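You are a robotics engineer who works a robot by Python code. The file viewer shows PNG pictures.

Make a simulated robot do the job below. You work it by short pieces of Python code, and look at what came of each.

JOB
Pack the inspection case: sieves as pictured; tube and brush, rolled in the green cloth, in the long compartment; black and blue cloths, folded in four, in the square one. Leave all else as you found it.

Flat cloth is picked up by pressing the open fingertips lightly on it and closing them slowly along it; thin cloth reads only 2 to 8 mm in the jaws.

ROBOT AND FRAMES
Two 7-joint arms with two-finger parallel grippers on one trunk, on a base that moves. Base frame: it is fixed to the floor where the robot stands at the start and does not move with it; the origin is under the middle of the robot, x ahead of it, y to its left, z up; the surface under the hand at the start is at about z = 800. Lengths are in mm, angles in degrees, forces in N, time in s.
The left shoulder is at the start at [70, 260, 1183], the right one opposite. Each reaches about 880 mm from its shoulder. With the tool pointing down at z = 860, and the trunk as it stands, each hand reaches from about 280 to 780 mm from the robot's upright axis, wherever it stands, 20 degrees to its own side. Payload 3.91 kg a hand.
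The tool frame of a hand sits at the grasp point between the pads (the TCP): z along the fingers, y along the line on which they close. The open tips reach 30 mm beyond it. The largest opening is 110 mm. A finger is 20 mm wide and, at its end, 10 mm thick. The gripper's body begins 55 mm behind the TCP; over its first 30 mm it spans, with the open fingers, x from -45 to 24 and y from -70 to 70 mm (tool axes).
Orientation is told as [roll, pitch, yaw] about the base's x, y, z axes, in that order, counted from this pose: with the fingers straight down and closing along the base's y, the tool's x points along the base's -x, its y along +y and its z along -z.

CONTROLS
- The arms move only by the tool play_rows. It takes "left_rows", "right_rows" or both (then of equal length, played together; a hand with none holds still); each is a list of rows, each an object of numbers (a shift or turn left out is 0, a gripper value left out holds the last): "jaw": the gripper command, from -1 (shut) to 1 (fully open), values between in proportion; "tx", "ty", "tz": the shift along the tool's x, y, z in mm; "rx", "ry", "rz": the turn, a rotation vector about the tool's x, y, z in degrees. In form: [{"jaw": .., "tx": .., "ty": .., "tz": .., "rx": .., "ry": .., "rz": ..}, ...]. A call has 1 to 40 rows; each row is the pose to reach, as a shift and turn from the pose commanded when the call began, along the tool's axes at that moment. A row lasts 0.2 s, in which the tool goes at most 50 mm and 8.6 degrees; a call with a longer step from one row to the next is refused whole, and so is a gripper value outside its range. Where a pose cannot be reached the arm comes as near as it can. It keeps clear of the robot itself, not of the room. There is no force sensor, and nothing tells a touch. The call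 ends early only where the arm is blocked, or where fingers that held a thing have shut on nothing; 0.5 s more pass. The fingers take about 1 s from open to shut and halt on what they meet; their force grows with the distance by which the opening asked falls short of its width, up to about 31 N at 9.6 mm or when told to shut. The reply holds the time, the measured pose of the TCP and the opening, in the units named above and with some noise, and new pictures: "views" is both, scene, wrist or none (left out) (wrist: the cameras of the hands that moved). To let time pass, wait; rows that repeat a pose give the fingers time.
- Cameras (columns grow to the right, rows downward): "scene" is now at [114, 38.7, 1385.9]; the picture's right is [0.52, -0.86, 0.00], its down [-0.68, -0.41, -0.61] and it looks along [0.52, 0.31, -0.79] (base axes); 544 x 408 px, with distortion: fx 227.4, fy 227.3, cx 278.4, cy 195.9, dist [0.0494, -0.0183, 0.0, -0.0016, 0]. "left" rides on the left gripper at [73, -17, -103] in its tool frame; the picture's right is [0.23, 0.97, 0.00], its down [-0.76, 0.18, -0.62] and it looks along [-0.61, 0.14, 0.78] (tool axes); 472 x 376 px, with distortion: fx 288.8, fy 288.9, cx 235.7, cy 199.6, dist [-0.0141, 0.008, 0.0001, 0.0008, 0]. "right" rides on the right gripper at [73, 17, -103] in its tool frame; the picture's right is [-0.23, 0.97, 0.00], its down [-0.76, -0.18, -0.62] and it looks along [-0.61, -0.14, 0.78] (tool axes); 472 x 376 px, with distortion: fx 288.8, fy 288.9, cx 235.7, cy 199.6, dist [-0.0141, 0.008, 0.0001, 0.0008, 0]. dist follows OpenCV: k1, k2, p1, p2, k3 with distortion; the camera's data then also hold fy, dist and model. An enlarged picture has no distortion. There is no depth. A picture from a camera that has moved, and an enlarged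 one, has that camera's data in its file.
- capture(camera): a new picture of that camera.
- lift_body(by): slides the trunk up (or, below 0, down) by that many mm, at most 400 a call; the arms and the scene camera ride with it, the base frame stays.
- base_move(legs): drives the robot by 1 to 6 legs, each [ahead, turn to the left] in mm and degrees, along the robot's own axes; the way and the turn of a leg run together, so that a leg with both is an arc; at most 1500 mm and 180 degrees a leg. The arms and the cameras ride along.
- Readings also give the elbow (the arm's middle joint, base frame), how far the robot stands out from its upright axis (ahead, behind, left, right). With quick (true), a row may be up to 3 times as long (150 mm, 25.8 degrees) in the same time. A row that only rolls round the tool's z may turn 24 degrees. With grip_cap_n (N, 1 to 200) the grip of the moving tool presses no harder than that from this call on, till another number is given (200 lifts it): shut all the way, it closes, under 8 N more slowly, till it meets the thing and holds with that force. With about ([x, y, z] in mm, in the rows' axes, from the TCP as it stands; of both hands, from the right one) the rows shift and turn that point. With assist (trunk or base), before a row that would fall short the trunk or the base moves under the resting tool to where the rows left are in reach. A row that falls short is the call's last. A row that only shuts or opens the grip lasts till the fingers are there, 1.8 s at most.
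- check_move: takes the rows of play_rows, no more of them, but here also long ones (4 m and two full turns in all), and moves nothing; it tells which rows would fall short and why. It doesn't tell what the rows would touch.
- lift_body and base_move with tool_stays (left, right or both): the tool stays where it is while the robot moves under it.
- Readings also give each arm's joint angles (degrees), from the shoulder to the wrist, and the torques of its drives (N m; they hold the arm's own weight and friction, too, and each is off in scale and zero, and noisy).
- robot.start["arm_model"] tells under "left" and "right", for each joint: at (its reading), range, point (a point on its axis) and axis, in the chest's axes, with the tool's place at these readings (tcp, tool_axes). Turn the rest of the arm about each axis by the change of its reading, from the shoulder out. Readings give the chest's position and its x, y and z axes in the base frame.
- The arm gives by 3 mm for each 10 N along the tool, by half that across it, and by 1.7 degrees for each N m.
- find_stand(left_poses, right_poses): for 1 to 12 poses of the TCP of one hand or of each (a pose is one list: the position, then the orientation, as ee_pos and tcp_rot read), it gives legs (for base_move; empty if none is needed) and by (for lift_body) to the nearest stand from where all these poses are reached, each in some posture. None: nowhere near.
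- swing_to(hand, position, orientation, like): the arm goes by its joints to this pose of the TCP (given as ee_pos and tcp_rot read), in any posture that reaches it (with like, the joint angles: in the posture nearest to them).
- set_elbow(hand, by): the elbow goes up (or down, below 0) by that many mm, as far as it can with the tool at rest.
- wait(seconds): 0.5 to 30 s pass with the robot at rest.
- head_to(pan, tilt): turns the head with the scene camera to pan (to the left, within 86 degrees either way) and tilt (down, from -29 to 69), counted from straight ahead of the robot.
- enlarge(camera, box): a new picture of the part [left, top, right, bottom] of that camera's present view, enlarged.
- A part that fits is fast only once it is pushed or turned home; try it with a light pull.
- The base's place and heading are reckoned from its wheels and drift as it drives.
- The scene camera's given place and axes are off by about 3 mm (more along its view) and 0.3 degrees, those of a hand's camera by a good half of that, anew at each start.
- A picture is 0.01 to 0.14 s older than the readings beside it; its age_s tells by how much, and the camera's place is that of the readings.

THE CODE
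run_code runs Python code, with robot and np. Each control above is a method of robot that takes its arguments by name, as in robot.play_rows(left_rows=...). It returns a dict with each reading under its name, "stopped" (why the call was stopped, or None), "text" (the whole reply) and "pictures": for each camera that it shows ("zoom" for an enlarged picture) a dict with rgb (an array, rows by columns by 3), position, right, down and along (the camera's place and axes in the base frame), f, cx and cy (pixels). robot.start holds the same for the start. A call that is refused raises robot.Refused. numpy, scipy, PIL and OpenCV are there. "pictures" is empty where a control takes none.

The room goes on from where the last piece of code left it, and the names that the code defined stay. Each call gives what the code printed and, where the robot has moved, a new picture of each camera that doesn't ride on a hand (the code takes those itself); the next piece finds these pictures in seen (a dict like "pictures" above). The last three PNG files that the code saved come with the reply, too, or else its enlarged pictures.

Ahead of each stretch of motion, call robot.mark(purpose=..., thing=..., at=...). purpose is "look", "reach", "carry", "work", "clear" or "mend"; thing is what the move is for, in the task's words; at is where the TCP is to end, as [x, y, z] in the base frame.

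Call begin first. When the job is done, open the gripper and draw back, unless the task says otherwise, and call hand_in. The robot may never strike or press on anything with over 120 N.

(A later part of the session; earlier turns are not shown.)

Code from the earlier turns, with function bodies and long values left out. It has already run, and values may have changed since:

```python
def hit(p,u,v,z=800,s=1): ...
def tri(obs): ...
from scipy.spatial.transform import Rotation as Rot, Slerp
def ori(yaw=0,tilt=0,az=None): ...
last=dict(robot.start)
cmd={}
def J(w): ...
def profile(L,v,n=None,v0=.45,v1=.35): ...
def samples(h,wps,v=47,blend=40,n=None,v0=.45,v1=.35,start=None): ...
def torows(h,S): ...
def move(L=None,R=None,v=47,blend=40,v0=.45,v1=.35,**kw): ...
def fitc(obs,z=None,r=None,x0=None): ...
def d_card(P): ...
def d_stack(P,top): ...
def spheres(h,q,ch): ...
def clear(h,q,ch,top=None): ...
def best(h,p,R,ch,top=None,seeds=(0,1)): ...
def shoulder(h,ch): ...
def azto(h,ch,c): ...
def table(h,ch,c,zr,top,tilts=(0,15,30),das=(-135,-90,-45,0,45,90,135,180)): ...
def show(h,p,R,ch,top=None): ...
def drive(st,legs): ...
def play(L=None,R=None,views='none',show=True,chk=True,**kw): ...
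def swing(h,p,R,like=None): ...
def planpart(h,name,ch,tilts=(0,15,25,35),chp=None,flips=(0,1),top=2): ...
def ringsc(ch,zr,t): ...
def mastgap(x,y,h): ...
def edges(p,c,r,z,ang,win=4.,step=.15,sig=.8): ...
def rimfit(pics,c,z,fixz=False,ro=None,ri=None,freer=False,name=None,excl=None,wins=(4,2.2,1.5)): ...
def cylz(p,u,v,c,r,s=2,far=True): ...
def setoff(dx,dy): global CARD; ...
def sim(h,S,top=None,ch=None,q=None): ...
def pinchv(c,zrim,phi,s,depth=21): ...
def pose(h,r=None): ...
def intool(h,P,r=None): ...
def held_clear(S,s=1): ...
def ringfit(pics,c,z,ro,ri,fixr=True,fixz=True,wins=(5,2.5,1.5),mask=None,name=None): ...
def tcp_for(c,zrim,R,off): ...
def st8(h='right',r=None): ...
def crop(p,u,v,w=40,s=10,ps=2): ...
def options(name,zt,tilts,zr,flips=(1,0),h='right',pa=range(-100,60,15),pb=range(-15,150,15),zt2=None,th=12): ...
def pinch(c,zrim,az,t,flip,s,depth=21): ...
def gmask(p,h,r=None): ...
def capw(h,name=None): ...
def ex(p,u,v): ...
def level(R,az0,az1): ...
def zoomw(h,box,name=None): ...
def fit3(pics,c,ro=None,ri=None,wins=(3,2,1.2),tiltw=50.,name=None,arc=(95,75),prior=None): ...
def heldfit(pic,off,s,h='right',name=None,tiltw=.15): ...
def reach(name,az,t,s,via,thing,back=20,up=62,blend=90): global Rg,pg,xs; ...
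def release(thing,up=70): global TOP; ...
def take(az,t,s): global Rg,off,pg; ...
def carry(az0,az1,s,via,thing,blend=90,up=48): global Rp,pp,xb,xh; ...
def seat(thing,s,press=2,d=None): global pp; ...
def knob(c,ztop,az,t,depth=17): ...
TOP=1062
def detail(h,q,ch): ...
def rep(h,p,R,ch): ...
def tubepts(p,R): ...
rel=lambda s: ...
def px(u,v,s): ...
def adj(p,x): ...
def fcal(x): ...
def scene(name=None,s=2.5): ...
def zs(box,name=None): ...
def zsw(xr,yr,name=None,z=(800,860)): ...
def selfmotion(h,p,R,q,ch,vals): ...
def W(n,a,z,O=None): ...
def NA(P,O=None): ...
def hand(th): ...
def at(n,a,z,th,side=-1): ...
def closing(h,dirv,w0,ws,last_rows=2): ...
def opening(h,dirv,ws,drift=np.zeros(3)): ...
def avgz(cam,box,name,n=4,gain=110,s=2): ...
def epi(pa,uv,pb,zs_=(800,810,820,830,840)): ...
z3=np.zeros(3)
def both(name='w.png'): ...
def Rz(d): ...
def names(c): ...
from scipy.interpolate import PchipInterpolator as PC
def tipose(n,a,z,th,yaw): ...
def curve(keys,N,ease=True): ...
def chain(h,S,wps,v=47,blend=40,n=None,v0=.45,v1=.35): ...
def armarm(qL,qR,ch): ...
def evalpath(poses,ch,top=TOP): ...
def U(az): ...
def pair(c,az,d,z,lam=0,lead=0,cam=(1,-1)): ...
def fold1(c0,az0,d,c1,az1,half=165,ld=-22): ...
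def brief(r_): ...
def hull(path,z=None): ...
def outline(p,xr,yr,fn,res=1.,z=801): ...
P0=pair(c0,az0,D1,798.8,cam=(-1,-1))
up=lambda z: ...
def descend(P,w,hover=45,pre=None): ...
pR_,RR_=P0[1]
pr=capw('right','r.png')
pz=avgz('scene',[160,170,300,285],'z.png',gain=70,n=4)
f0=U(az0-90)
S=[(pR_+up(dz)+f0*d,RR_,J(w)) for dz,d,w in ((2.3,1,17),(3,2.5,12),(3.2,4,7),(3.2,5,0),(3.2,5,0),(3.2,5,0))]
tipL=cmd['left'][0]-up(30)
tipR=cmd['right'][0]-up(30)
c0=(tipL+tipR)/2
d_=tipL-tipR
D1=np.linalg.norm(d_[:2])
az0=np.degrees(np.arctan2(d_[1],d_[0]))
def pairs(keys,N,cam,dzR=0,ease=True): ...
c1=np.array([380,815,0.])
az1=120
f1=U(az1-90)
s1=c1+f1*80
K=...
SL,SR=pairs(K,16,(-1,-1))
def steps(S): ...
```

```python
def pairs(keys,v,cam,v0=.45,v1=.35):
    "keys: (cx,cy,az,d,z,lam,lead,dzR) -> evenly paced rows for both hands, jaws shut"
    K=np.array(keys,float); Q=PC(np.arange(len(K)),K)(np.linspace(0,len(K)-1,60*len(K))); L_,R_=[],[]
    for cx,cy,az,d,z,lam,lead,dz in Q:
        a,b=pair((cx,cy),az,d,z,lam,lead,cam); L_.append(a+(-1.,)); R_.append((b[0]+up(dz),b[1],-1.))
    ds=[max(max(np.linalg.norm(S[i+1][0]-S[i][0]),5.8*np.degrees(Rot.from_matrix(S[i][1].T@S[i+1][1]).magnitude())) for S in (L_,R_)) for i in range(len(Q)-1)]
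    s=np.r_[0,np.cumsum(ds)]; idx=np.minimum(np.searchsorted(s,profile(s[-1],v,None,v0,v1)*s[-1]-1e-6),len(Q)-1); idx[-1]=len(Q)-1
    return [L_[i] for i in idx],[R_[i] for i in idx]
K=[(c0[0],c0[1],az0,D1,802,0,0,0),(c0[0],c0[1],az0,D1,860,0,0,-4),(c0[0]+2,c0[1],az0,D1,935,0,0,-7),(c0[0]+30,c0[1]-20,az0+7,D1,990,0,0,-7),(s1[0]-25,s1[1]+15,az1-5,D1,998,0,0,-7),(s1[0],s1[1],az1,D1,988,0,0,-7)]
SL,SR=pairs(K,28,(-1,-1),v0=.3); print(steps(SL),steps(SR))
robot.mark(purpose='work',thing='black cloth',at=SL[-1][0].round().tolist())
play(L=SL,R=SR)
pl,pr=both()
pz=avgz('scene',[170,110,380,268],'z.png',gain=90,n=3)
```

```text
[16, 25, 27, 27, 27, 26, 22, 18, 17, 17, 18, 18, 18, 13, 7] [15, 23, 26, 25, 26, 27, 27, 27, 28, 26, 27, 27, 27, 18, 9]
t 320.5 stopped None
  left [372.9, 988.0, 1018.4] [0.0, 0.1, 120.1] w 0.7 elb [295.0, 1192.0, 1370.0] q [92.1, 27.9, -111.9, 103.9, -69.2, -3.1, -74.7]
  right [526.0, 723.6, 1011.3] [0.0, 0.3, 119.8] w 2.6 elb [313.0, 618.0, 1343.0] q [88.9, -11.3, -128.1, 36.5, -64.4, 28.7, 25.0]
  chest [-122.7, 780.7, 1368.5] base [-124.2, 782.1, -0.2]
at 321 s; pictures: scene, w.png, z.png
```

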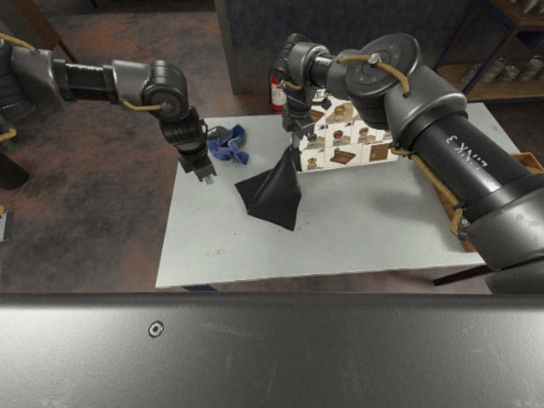

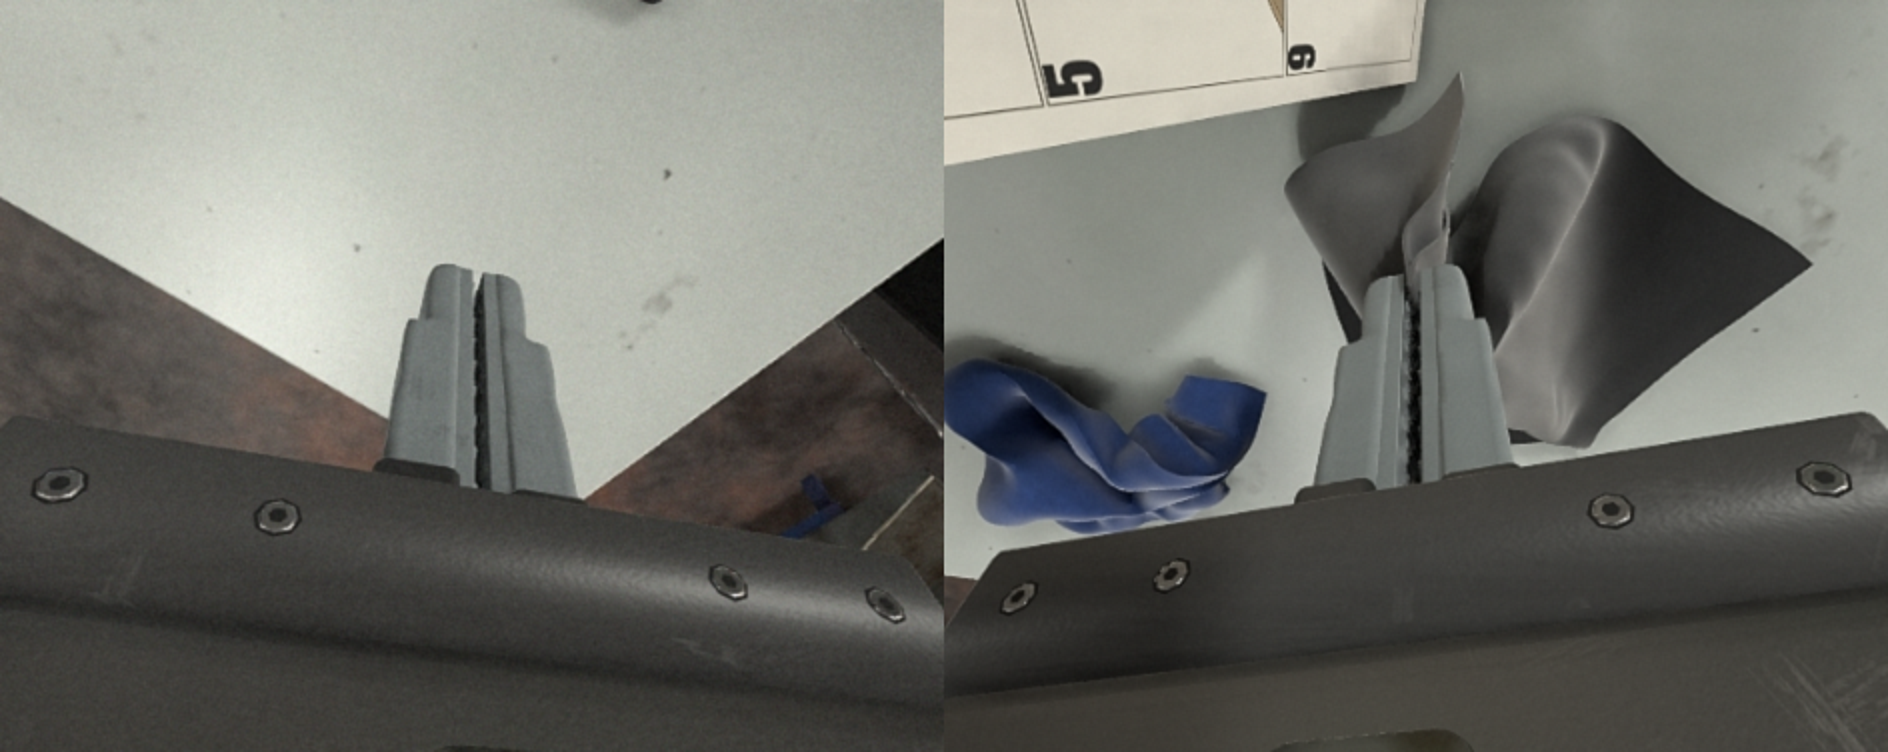

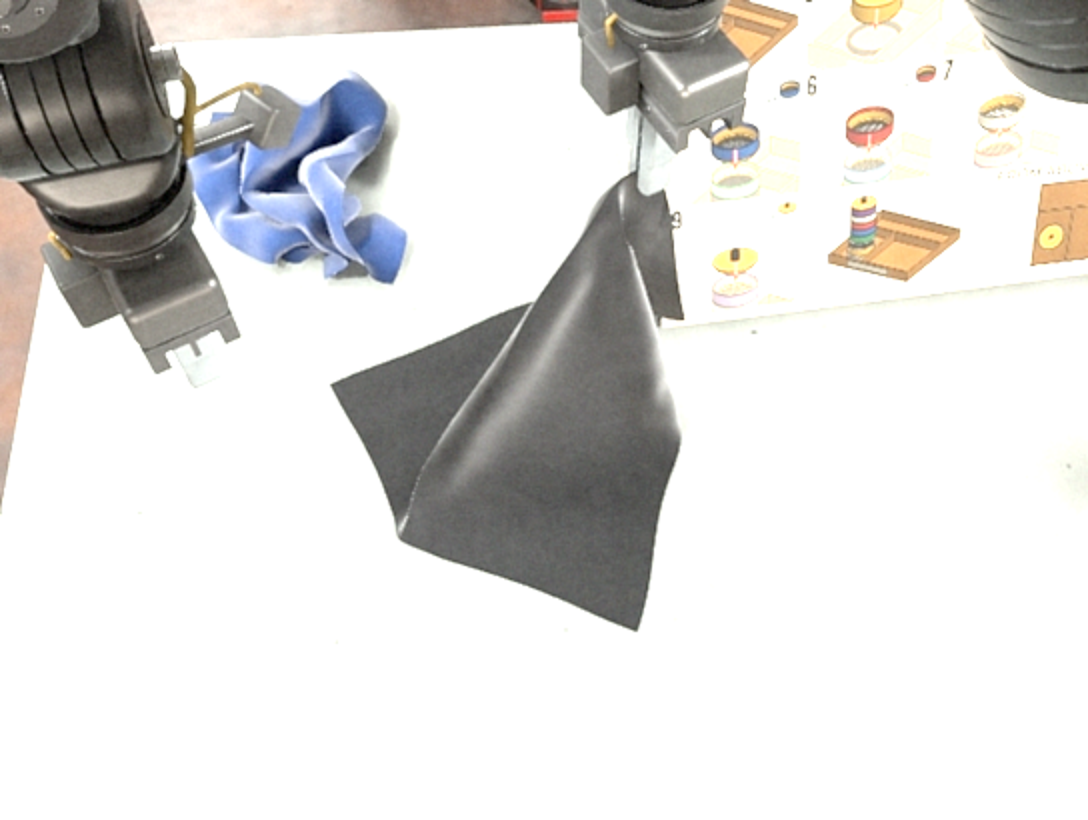

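```python
pz2=avgz('scene',[222,170,302,240],'z.png',gain=70,n=5)
zr=avgz('right',[230,120,400,256],'zr.png',gain=110,n=3)
FL=hit(pz,332,384,801,2); NL=hit(pz,638,631,801,2); print('FL',FL.round(1),'NL',NL.round(1),hit(pr,1812-944,264,801,2).round(1))
X,e=tri([(pz,400,540,2),(pr,1592-944,446,2)]); print(X.round(1),e,np.linalg.norm(X-FL),np.linalg.norm(X-NL))
```

```text
FL [480.1 957.1 801. ] NL [282.9 729.7 801. ] [281.7 726.9 801. ]
[343.9 892.  809.6] [3.1, 3.1] 151.27500526041462 173.57726510533374
at 321 s; pictures: z.png, zr.png
```

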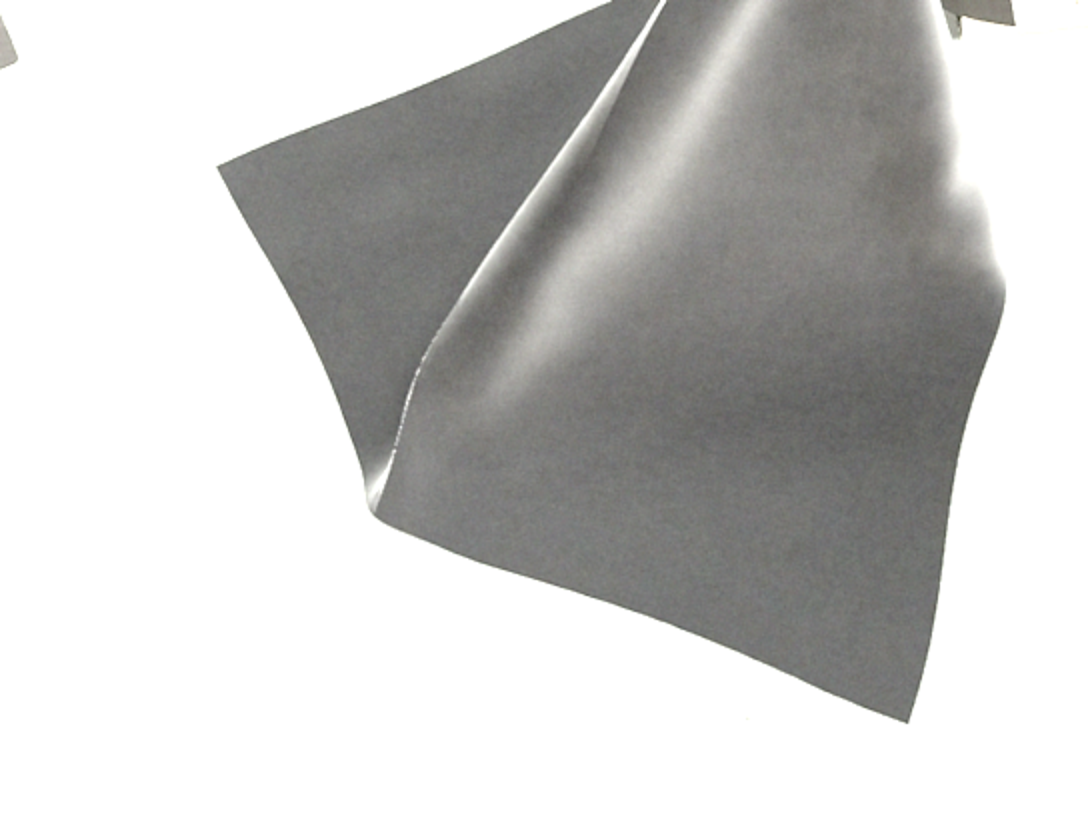

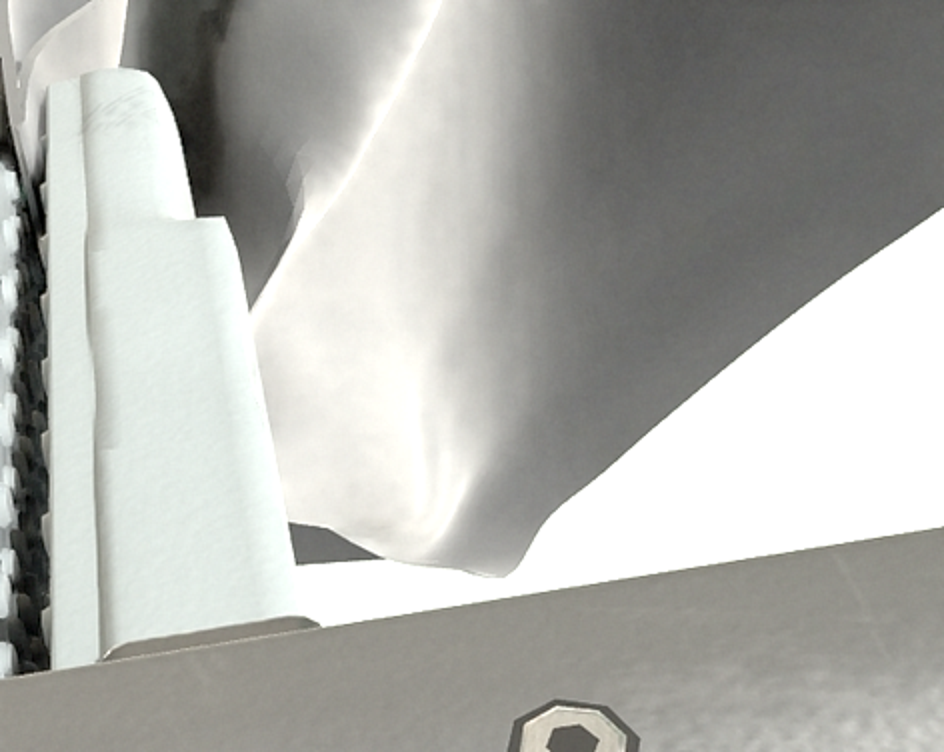

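```python
RLp=ori(138); pLp=np.array([351.0,867.5,829.5])
robot.mark(purpose='mend',thing='black cloth',at=pLp.round().tolist())
S=descend([(pLp,RLp),None],46,60); print(sim('left',S['L'],TOP))
play(**S,show=False); st8('left')
pl=capw('left','l0.png')
play(L=closing('left',z3,46,[42,38,34,30,26,22,18],0),show=False); st8('left')
pl=capw('left','l.png')
pz2=avgz('scene',[212,160,312,245],'z.png',gain=70,n=3)
```

```text
{'card': 179, 'stack': 666, 'stackH': 657, 'low': 34, 'chest': 253, 'margin': 15, 'err': np.float64(0.1), 'q': [70, 7, -116, 75, -58, -13, -62]}
  cmd [351.  867.5 829.5] meas-cmd [ 0.2 -0.3  2.5] rot err [ 0.  -0.3 -0.1] w 45.5 tq [15.36, -1.08, 3.5, 0.82, -0.02, -0.1, 0.09]
  cmd [351.  867.5 829.5] meas-cmd [ 0.3 -0.4  2.5] rot err [-0.1 -0.4 -0.1] w 18.5 tq [14.65, -0.37, 3.37, 1.24, -0.33, -0.06, 0.12]
at 326 s; pictures: scene, l0.png, l.png, z.png
```

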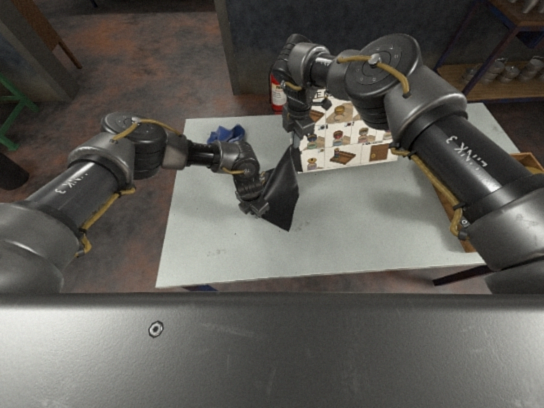

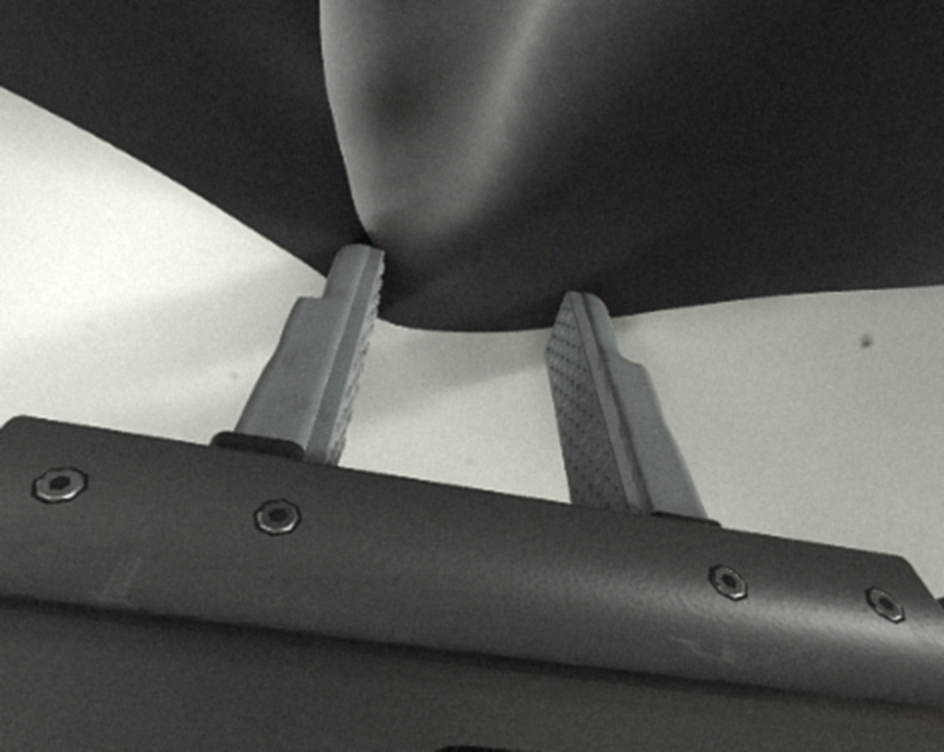

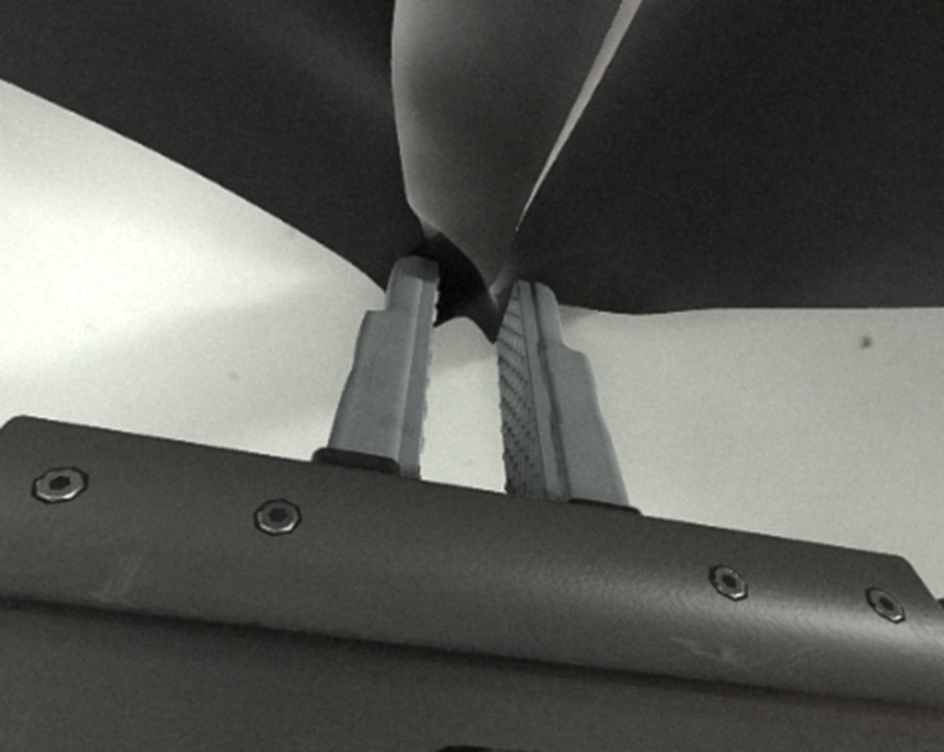

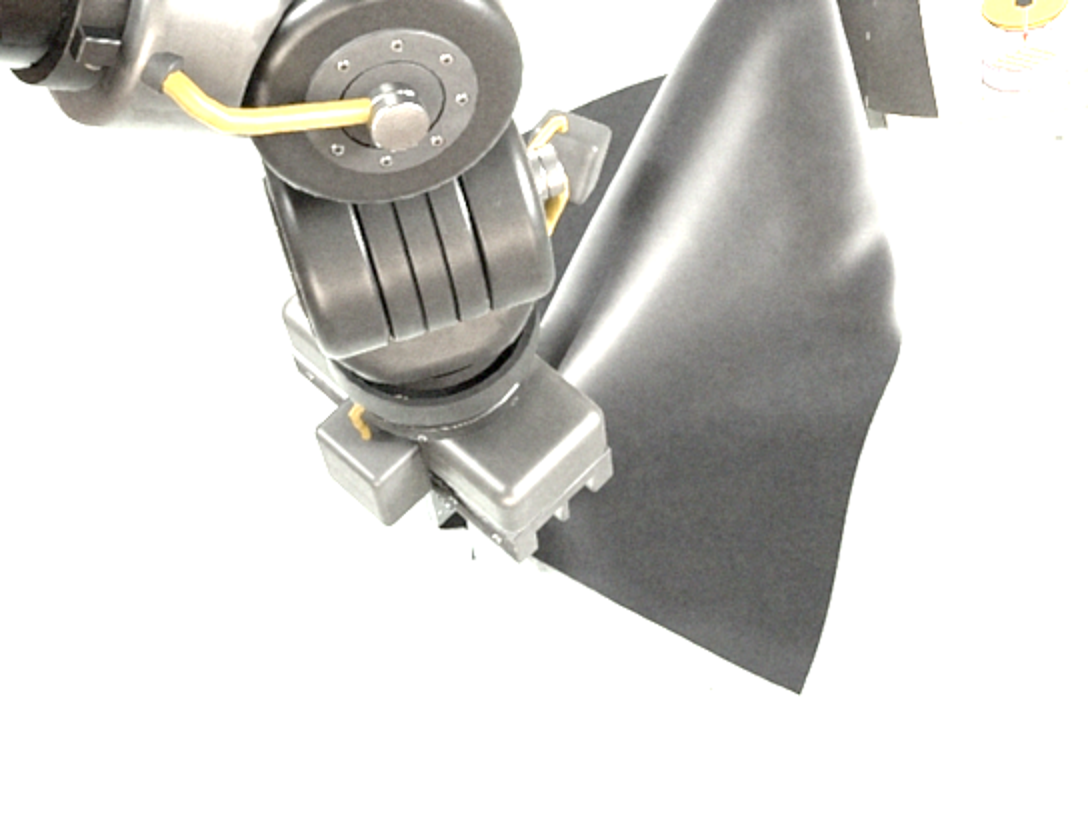

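```python
play(L=closing('left',z3,18,[14,10,6,0]),show=False); print(last['left_width'])
pl=capw('left','l0.png')
assert last['left_width']>1.5
tipR=cmd['right'][0]-up(30)
eL=tipR+U(120)*303+up(30-3)
w=[(pLp+up(45)+U(135)*14,ori(136),None),(pLp+up(115)+U(115)*70,ori(128),None),(eL,ori(120),None)]
S=samples('left',w,24,40,v0=.3); print([round(float(np.linalg.norm(s[0]-cmd['right'][0]))) for s in S], sim('left',S,TOP))
```

```text
1.9
[288, 283, 279, 280, 285, 290, 295, 297, 297, 299, 302, 303] {'card': 184, 'stack': 668, 'stackH': 658, 'low': 40, 'chest': 239, 'margin': 16, 'err': np.float64(0.1), 'q': [91, 27, -113, 102, -68, -4, -76]}
at 328 s; pictures: scene, l0.png
```

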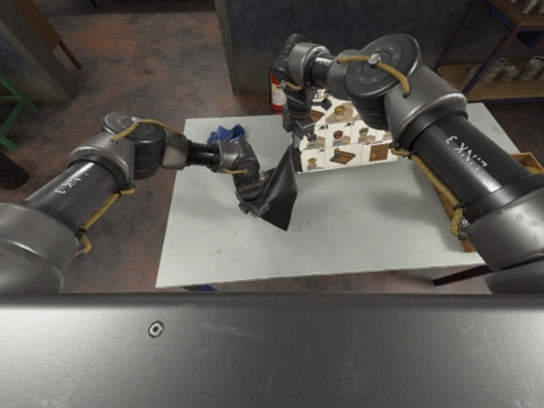

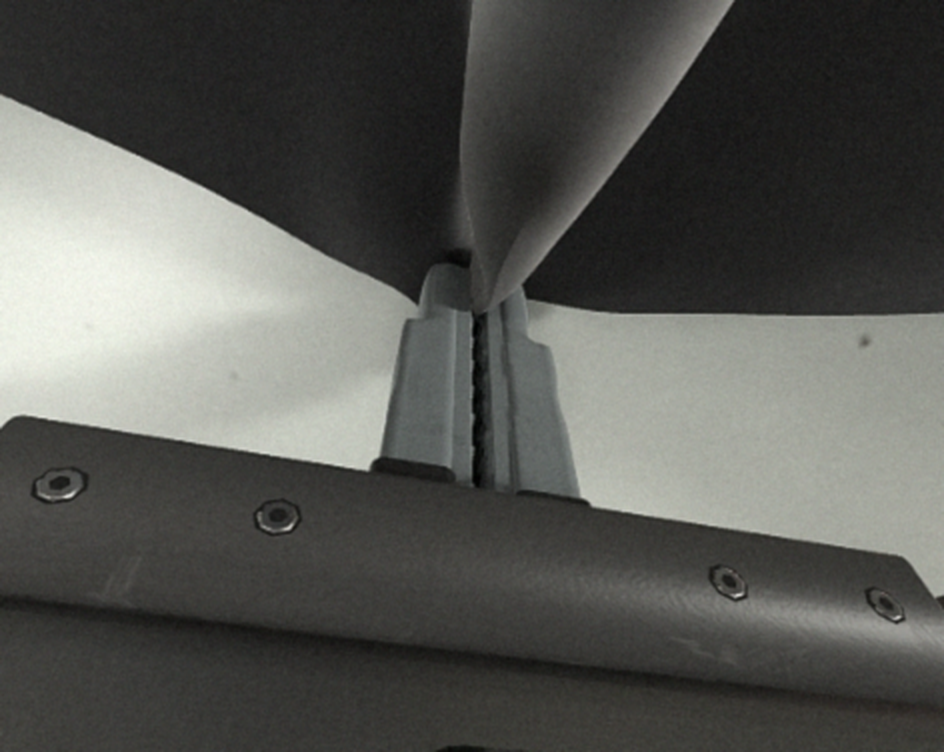

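```python
eL=tipR+U(120)*306+up(30-4)
w=[(pLp+up(45)+U(135)*20,ori(136),None),(pLp+up(115)+U(115)*76,ori(128),None),(eL,ori(120),None)]
robot.mark(purpose='work',thing='black cloth',at=eL.round().tolist())
move(L=w,v=24,blend=40,v0=.3)
pl,pr=both()
pz=avgz('scene',[170,110,380,268],'z.png',gain=90,n=3)
```

```text
t 331.3 stopped None
  left [373.5, 986.3, 1007.8] [0.0, 0.3, 120.1] w 1.9 elb [296.0, 1189.0, 1365.0] q [91.3, 27.4, -113.0, 103.0, -67.6, -4.0, -75.3]
  right [524.9, 725.3, 1011.0] [0.1, -0.3, 120.0] w 2.6 elb [313.0, 618.0, 1343.0] q [88.9, -11.3, -128.0, 36.6, -64.3, 28.9, 24.9]
  chest [-122.8, 780.7, 1368.9] base [-124.2, 782.1, -0.2]
at 332 s; pictures: scene, w.png, z.png
```

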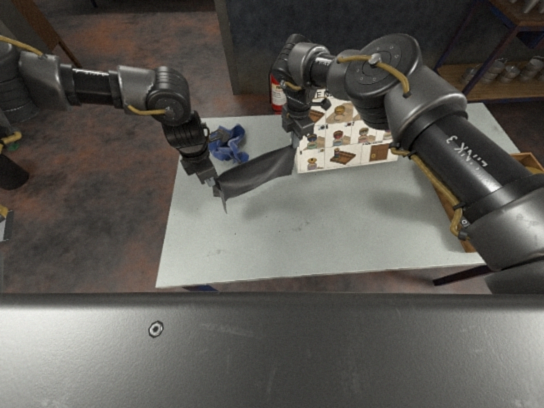

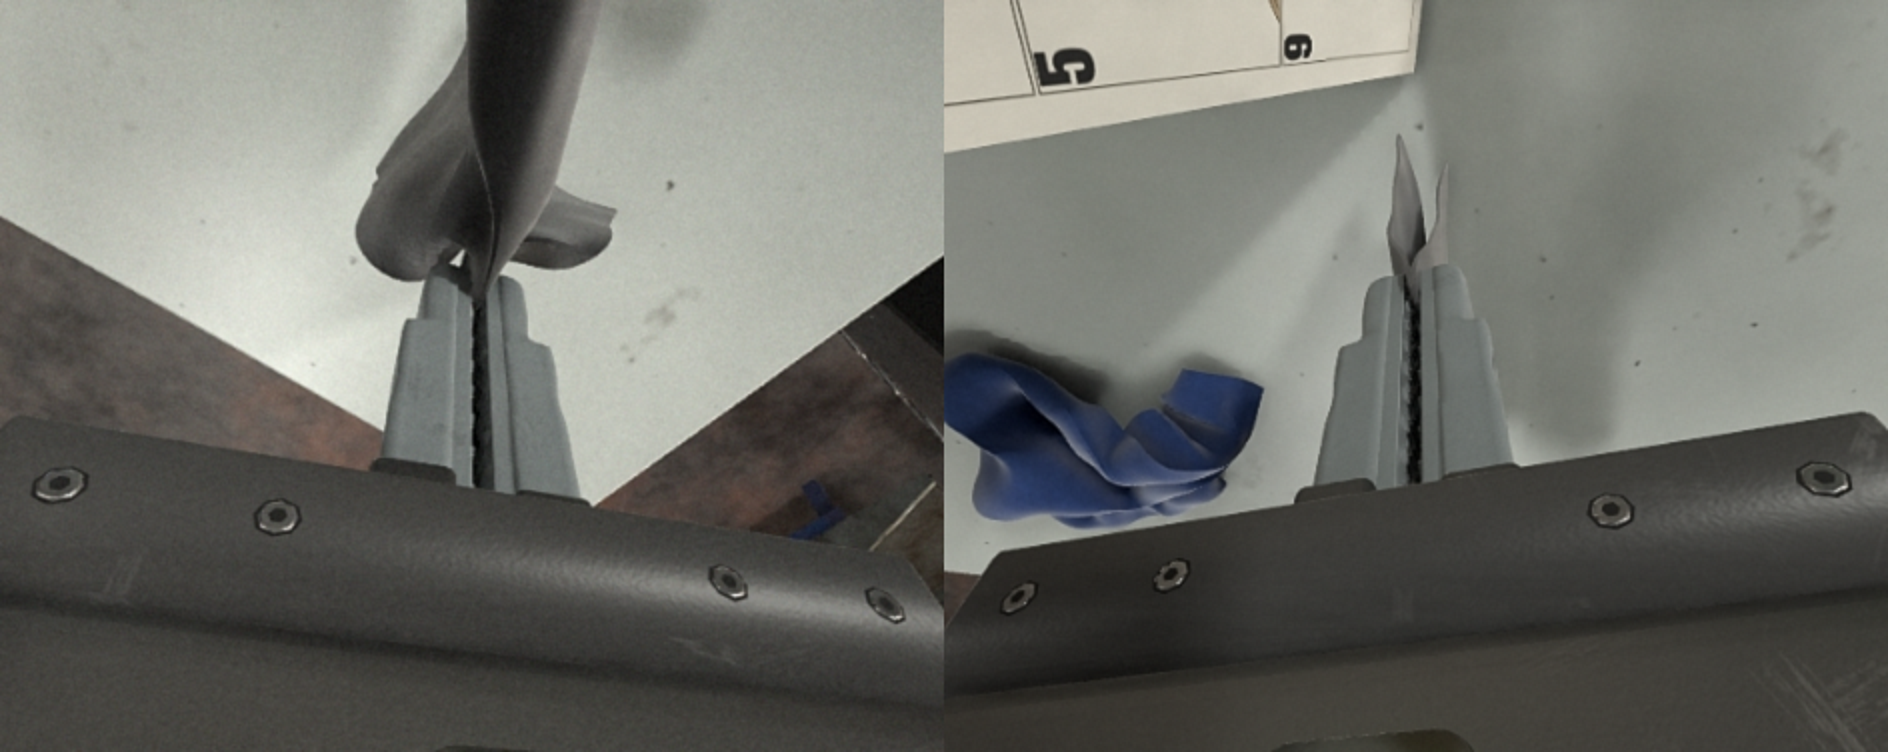

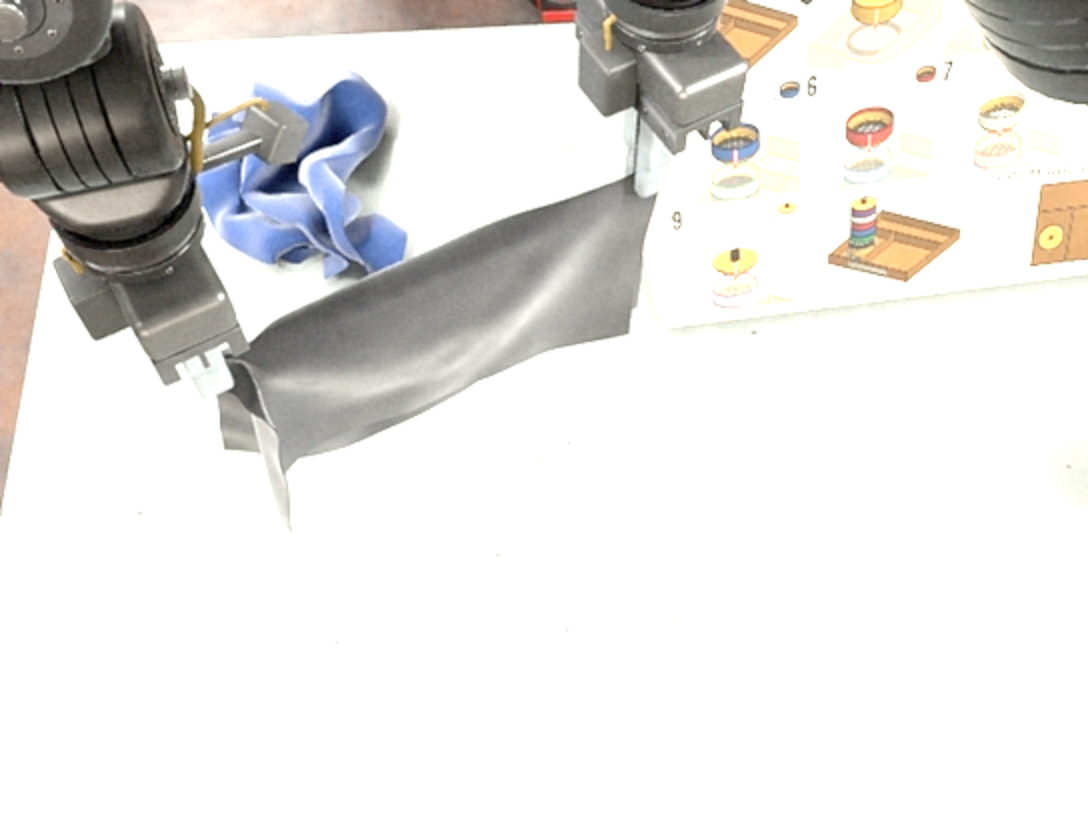

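```python
def pair(c,az,d,z,lam=0,lead=0,cam=(1,-1)):
    "fingertip poses (left,right) on a fold line, centre c; az: heading from right to left hand; cam: +1 camera towards az; lam: outward lean (one or two values); lead>0: wrist leans towards az-90"
    e=U(az); f=U(az-90); out=[]; lam=np.broadcast_to(lam,2)
    for s,k,la in zip((1,-1),cam,lam):
        R=ori(az+180 if k>0 else az)
        R=Rot.from_rotvec(e*np.radians(lead)).as_matrix()@Rot.from_rotvec(f*np.radians(-la*s)).as_matrix()@R
        tip=np.array([c[0],c[1],z])+s*e*d/2; out.append((tip-30*R[:,2],R))
    return out
def pairs(keys,v,cam,v0=.45,v1=.35):
    "keys: (cx,cy,az,d,z,lamL,lamR,lead,dzR) -> evenly paced rows for both hands, jaws shut"
    K=np.array(keys,float); Q=PC(np.arange(len(K)),K)(np.linspace(0,len(K)-1,60*len(K))); L_,R_=[],[]
    for cx,cy,az,d,z,l1,l2,lead,dz in Q:
        a,b=pair((cx,cy),az,d,z,(l1,l2),lead,cam); L_.append(a+(-1.,)); R_.append((b[0]+up(dz),b[1],-1.))
    ds=[max(max(np.linalg.norm(S[i+1][0]-S[i][0]),5.8*np.degrees(Rot.from_matrix(S[i][1].T@S[i+1][1]).magnitude())) for S in (L_,R_)) for i in range(len(Q)-1)]
    s=np.r_[0,np.cumsum(ds)]; idx=np.minimum(np.searchsorted(s,profile(s[-1],v,None,v0,v1)*s[-1]-1e-6),len(Q)-1); idx[-1]=len(Q)-1
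    return [L_[i] for i in idx],[R_[i] for i in idx]
def key():
    (a,A),(b,B)=cmd['left'],cmd['right']; a=a+30*A[:,2]; b=b+30*B[:,2]; d=a-b
    return (a+b)/2*[1,1,0],np.degrees(np.arctan2(d[1],d[0])),np.linalg.norm(d[:2]),a[2],b[2]-a[2]
cK,azK,dK,zK,dzK=key(); print(cK,azK,dK,zK,dzK)
cK2=cK+U(120)*2.5
K=[(*cK[:2],120,dK,zK,0,0,0,dzK),(*cK2[:2],120,dK+5,zK+2,-20,0,0,dzK-2)]
SL,SR=pairs(K,30,(-1,-1))
KD=[K[-1]]+[(*(cK2-f1*s)[:2],120,dK+5,z,-20,0,ld,2) for s,z,ld in ((6,952,0),(45,905,-8),(100,853,-16),(145,815,-22))]
DL,DR=pairs(KD,22,(-1,-1))
print(sim('left',SL+DL,TOP),sim('right',SR+DR,TOP))
print(robot.check_move(left_rows=torows('left',SL+DL),right_rows=torows('right',SR+DR))['text'])
robot.mark(purpose='work',thing='black cloth',at=SL[-1][0].round().tolist())
play(L=SL,R=SR)
pl,pr=both()
pz=avgz('scene',[170,110,380,268],'z.png',gain=90,n=3)
```

```text
[449.3 855.    0. ] 119.99999999999999 306.0 977.0 4.0
{'card': 243, 'stack': 581, 'stackH': 629, 'low': 9, 'chest': 138, 'margin': 2, 'err': np.float64(0.2), 'q': [69, -11, -133, 88, -82, -19, -35]} {'card': 76, 'stack': 258, 'stackH': 374, 'low': 21, 'chest': 264, 'margin': 12, 'err': np.float64(0.2), 'q': [72, 22, -123, 91, -31, -30, 30]}
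every row is in reach
t 334.2 stopped None
  left [376.6, 981.4, 1008.3] [0.2, -19.4, 119.9] w 1.9 elb [324.0, 1081.0, 1388.0] q [95.6, 9.9, -125.6, 88.6, -74.2, 12.3, -74.2]
  right [525.2, 724.7, 1010.9] [0.1, -0.2, 120.0] w 2.6 elb [313.0, 618.0, 1342.0] q [88.8, -11.3, -127.9, 36.4, -64.4, 28.8, 24.8]
  chest [-122.5, 780.0, 1369.1] base [-124.2, 782.1, -0.2]
at 335 s; pictures: scene, w.png, z.png
```

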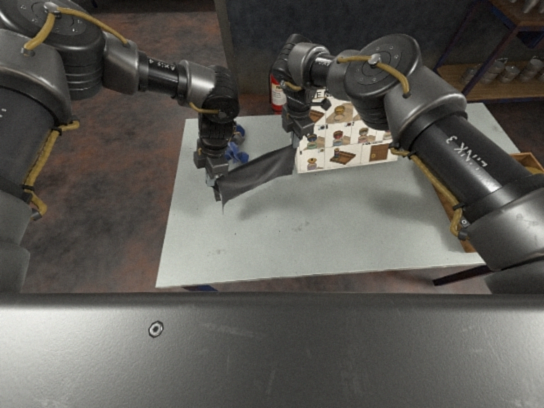

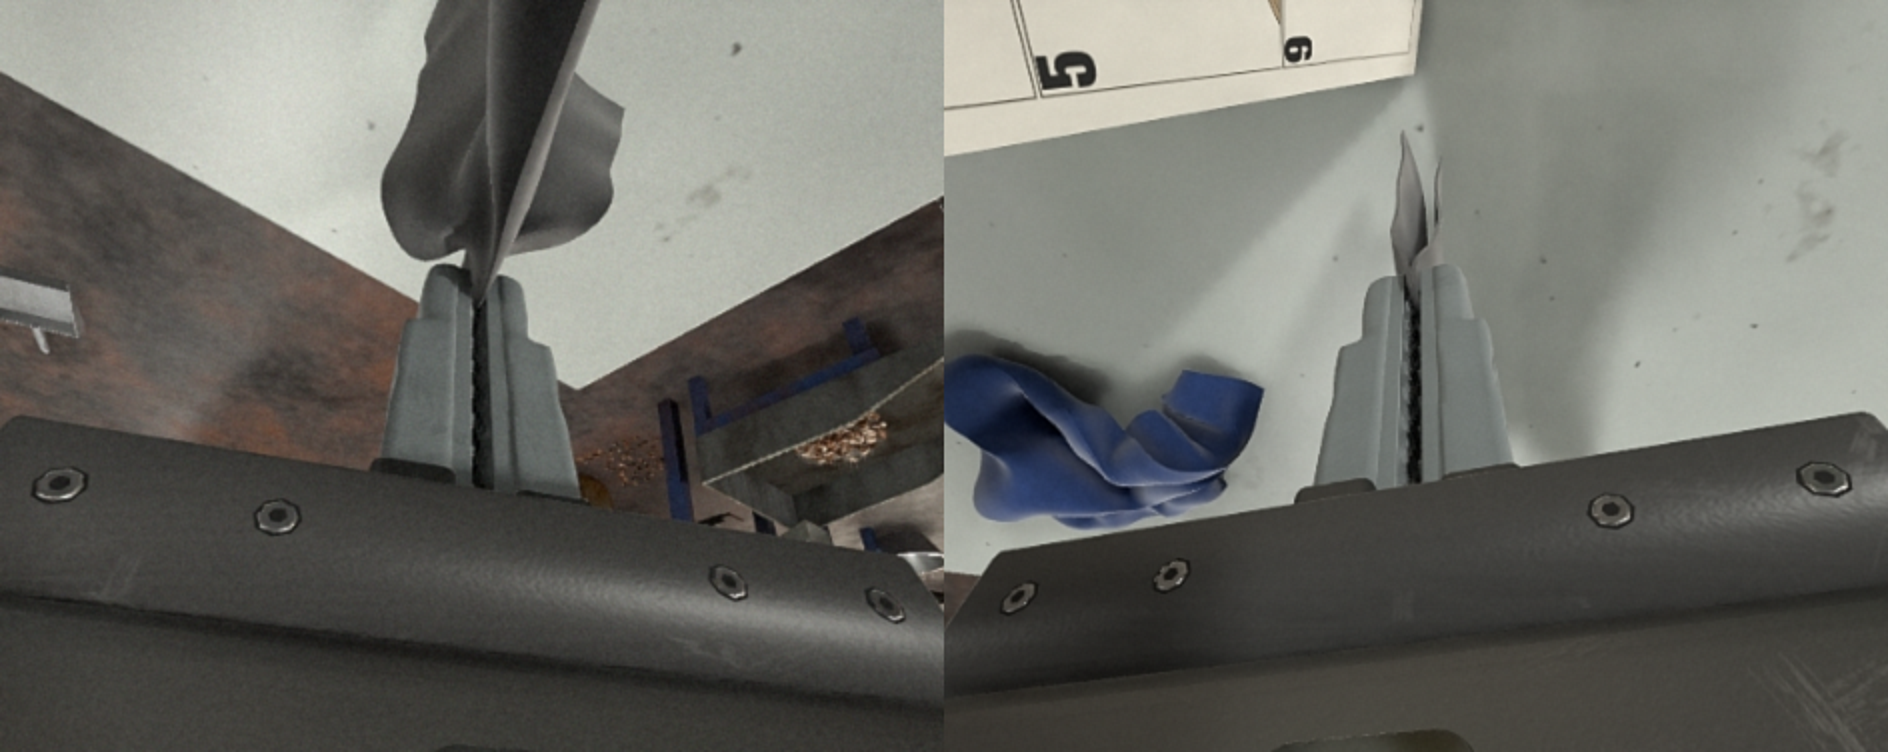

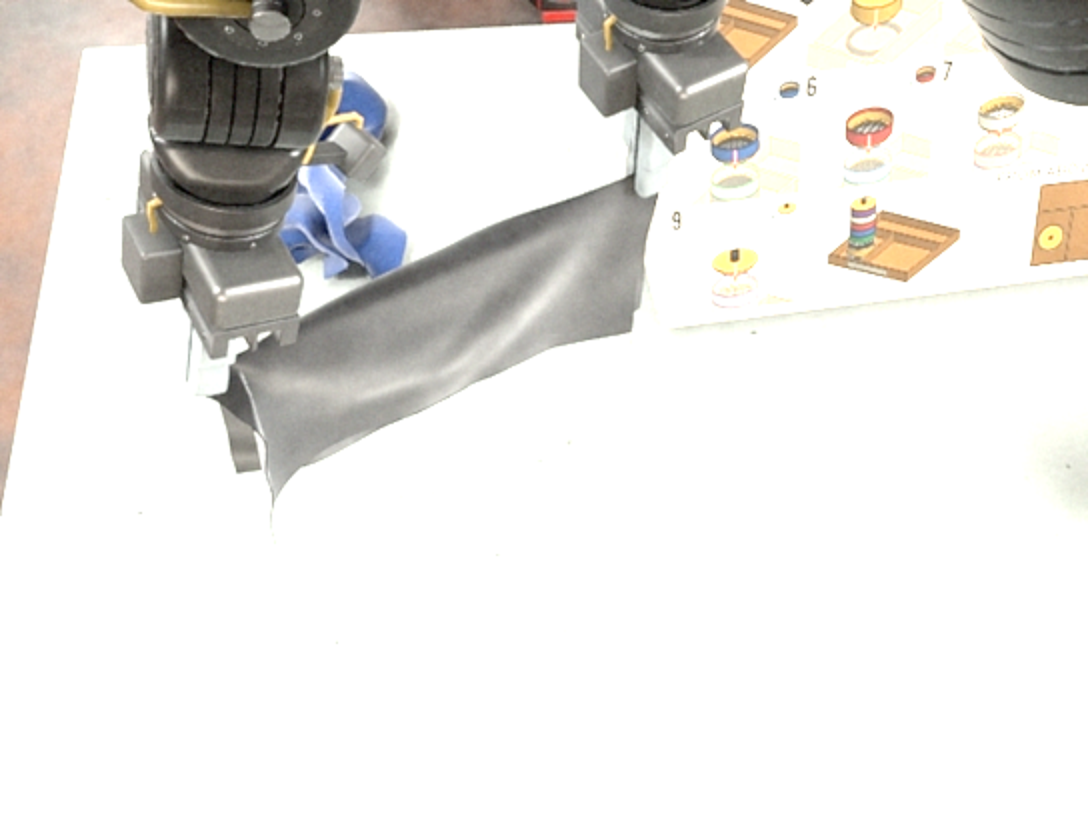

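```python
zs_=avgz('scene',[195,160,265,222],'z.png',gain=150,n=4)
zl=avgz('left',[160,0,340,170],'zl.png',gain=130,n=3)
X,e=tri([(pz,272,536,2),(pl,623,108,2)]); tl=cmd['left'][0]+30*cmd['left'][1][:,2]
print('near corner',((X-tl)@np.array([U(120),U(30),[0,0,1]]).T).round(1),e)
X,e=tri([(pz,237,470,2),(pl,427,40,2)]); print('far corner',((X-tl)@np.array([U(120),U(30),[0,0,1]]).T).round(1),e)
tr=cmd['right'][0]+30*cmd['right'][1][:,2]
X,e=tri([(pz,632,331,2),(pr,1440-944,156,2)]); print('R near corner',((X-tr)@np.array([U(120),U(30),[0,0,1]]).T).round(1),e)
X,e=tri([(pz,640,306,2),(pr,1403-944,130,2)]); print('R far corner',((X-tr)@np.array([U(120),U(30),[0,0,1]]).T).round(1),e)
st8('left'); st8('right')
```

```text
near corner [   2.8  -52.3 -117.4] [2.4, 2.4]
far corner [   7.2   25.  -145. ] [1.8, 1.8]
R near corner [  12.5   -9.1 -152.4] [0.8, 0.8]
R far corner [  -3.4    5.1 -148.6] [1.1, 1.1]
  cmd [ 375.4  982.9 1007.2] meas-cmd [ 1.2 -1.5  1.1] rot err [-0.6 -0.1 -0. ] w 1.9 tq [17.64, 2.13, 2.59, -0.19, -1.91, 0.14, 0.05]
  cmd [ 525.8  722.5 1011. ] meas-cmd [-0.6  2.2 -0.1] rot err [0.1 0.2 0. ] w 2.6 tq [29.08, 1.92, -0.41, -7.3, -0.67, -1.08, -0.15]
at 335 s; pictures: z.png, zl.png
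```

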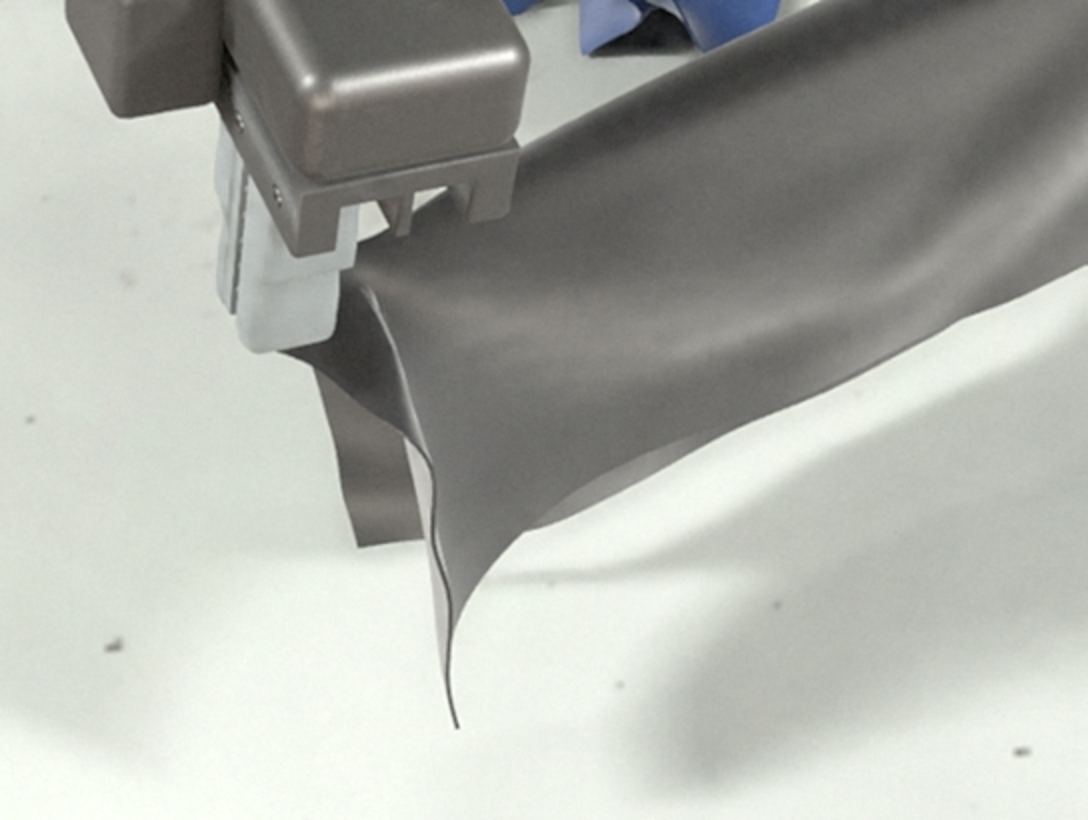

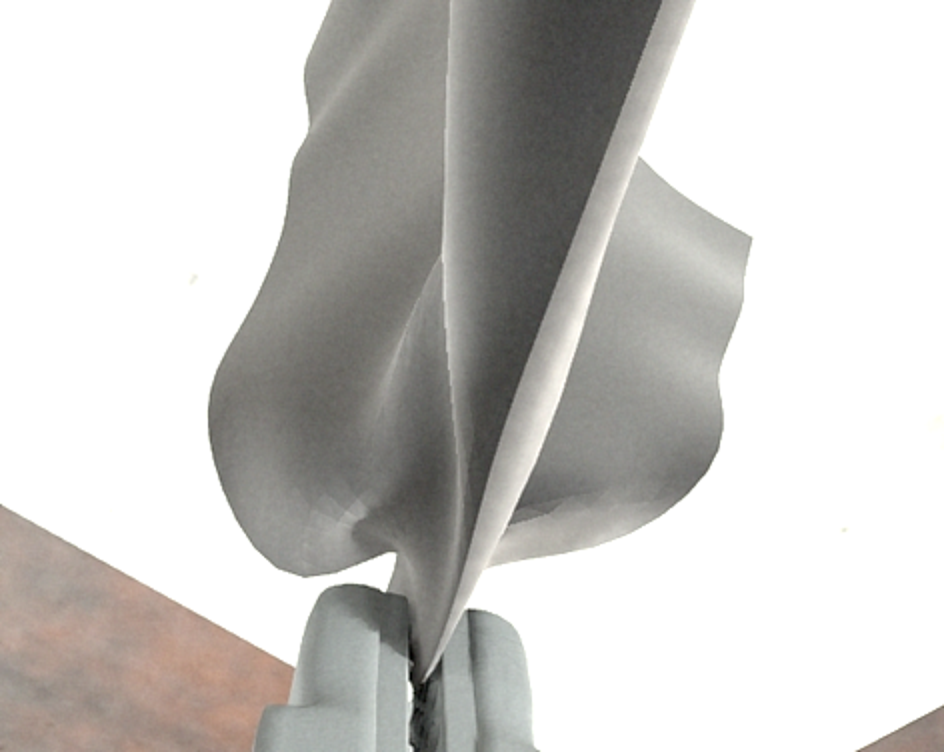

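```python
cK,azK,dK,zK,dzK=key(); print(cK,azK,dK,zK,dzK)
cS=cK+f1*28
K=[(*cK[:2],120,dK,zK,-20,0,0,dzK),(*cS[:2],119,dK-3,962,-14,0,-32,3)]
SL,SR=pairs(K,40,(-1,-1))
KD=[K[-1]]+[(*(cS-f1*s)[:2],az,dK-3,z,l,0,ld,2) for s,z,ld,l,az in ((25,930,-32,-12,119),(80,890,-32,-8,118),(150,850,-30,-4,117),(205,815,-28,0,117))]
DL,DR=pairs(KD,22,(-1,-1))
print(sim('left',SL+DL,TOP),sim('right',SR+DR,TOP),DL[-1][0],DR[-1][0])
print(robot.check_move(left_rows=torows('left',SL+DL),right_rows=torows('right',SR+DR))['text'])
robot.mark(purpose='work',thing='black cloth',at=SL[-1][0].round().tolist())
play(L=SL,R=SR)
pl,pr=both()
pz=avgz('scene',[170,110,380,268],'z.png',gain=120,n=3)
```

```text
[448.  857.1   0. ] 120.00000000000001 310.99999999999994 979.0 2.0
{'card': 253, 'stack': 632, 'stackH': 650, 'low': 9, 'chest': 67, 'margin': 2, 'err': np.float64(0.1), 'q': [68, -13, -142, 106, -82, -45, -15]} {'card': 86, 'stack': 226, 'stackH': 350, 'low': 11, 'chest': 207, 'margin': 16, 'err': np.float64(0.1), 'q': [69, 27, -127, 101, -19, -42, 26]} [212.3 899.5 841.5] [352.1 625.  843.5]
every row is in reach
t 336.7 stopped None
  left [388.0, 991.0, 987.4] [-32.8, -11.5, 126.3] w 1.9 elb [326.0, 1023.0, 1381.0] q [94.7, 0.6, -136.7, 102.2, -75.2, -19.4, -42.6]
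  right [532.2, 731.1, 989.9] [-31.8, -0.2, 119.4] w 2.2 elb [321.0, 472.9, 1329.0] q [85.5, 11.3, -116.7, 77.5, -36.3, -17.6, 34.6]
  chest [-122.7, 781.0, 1371.8] base [-124.2, 782.1, -0.2]
at 338 s; pictures: scene, w.png, z.png
```

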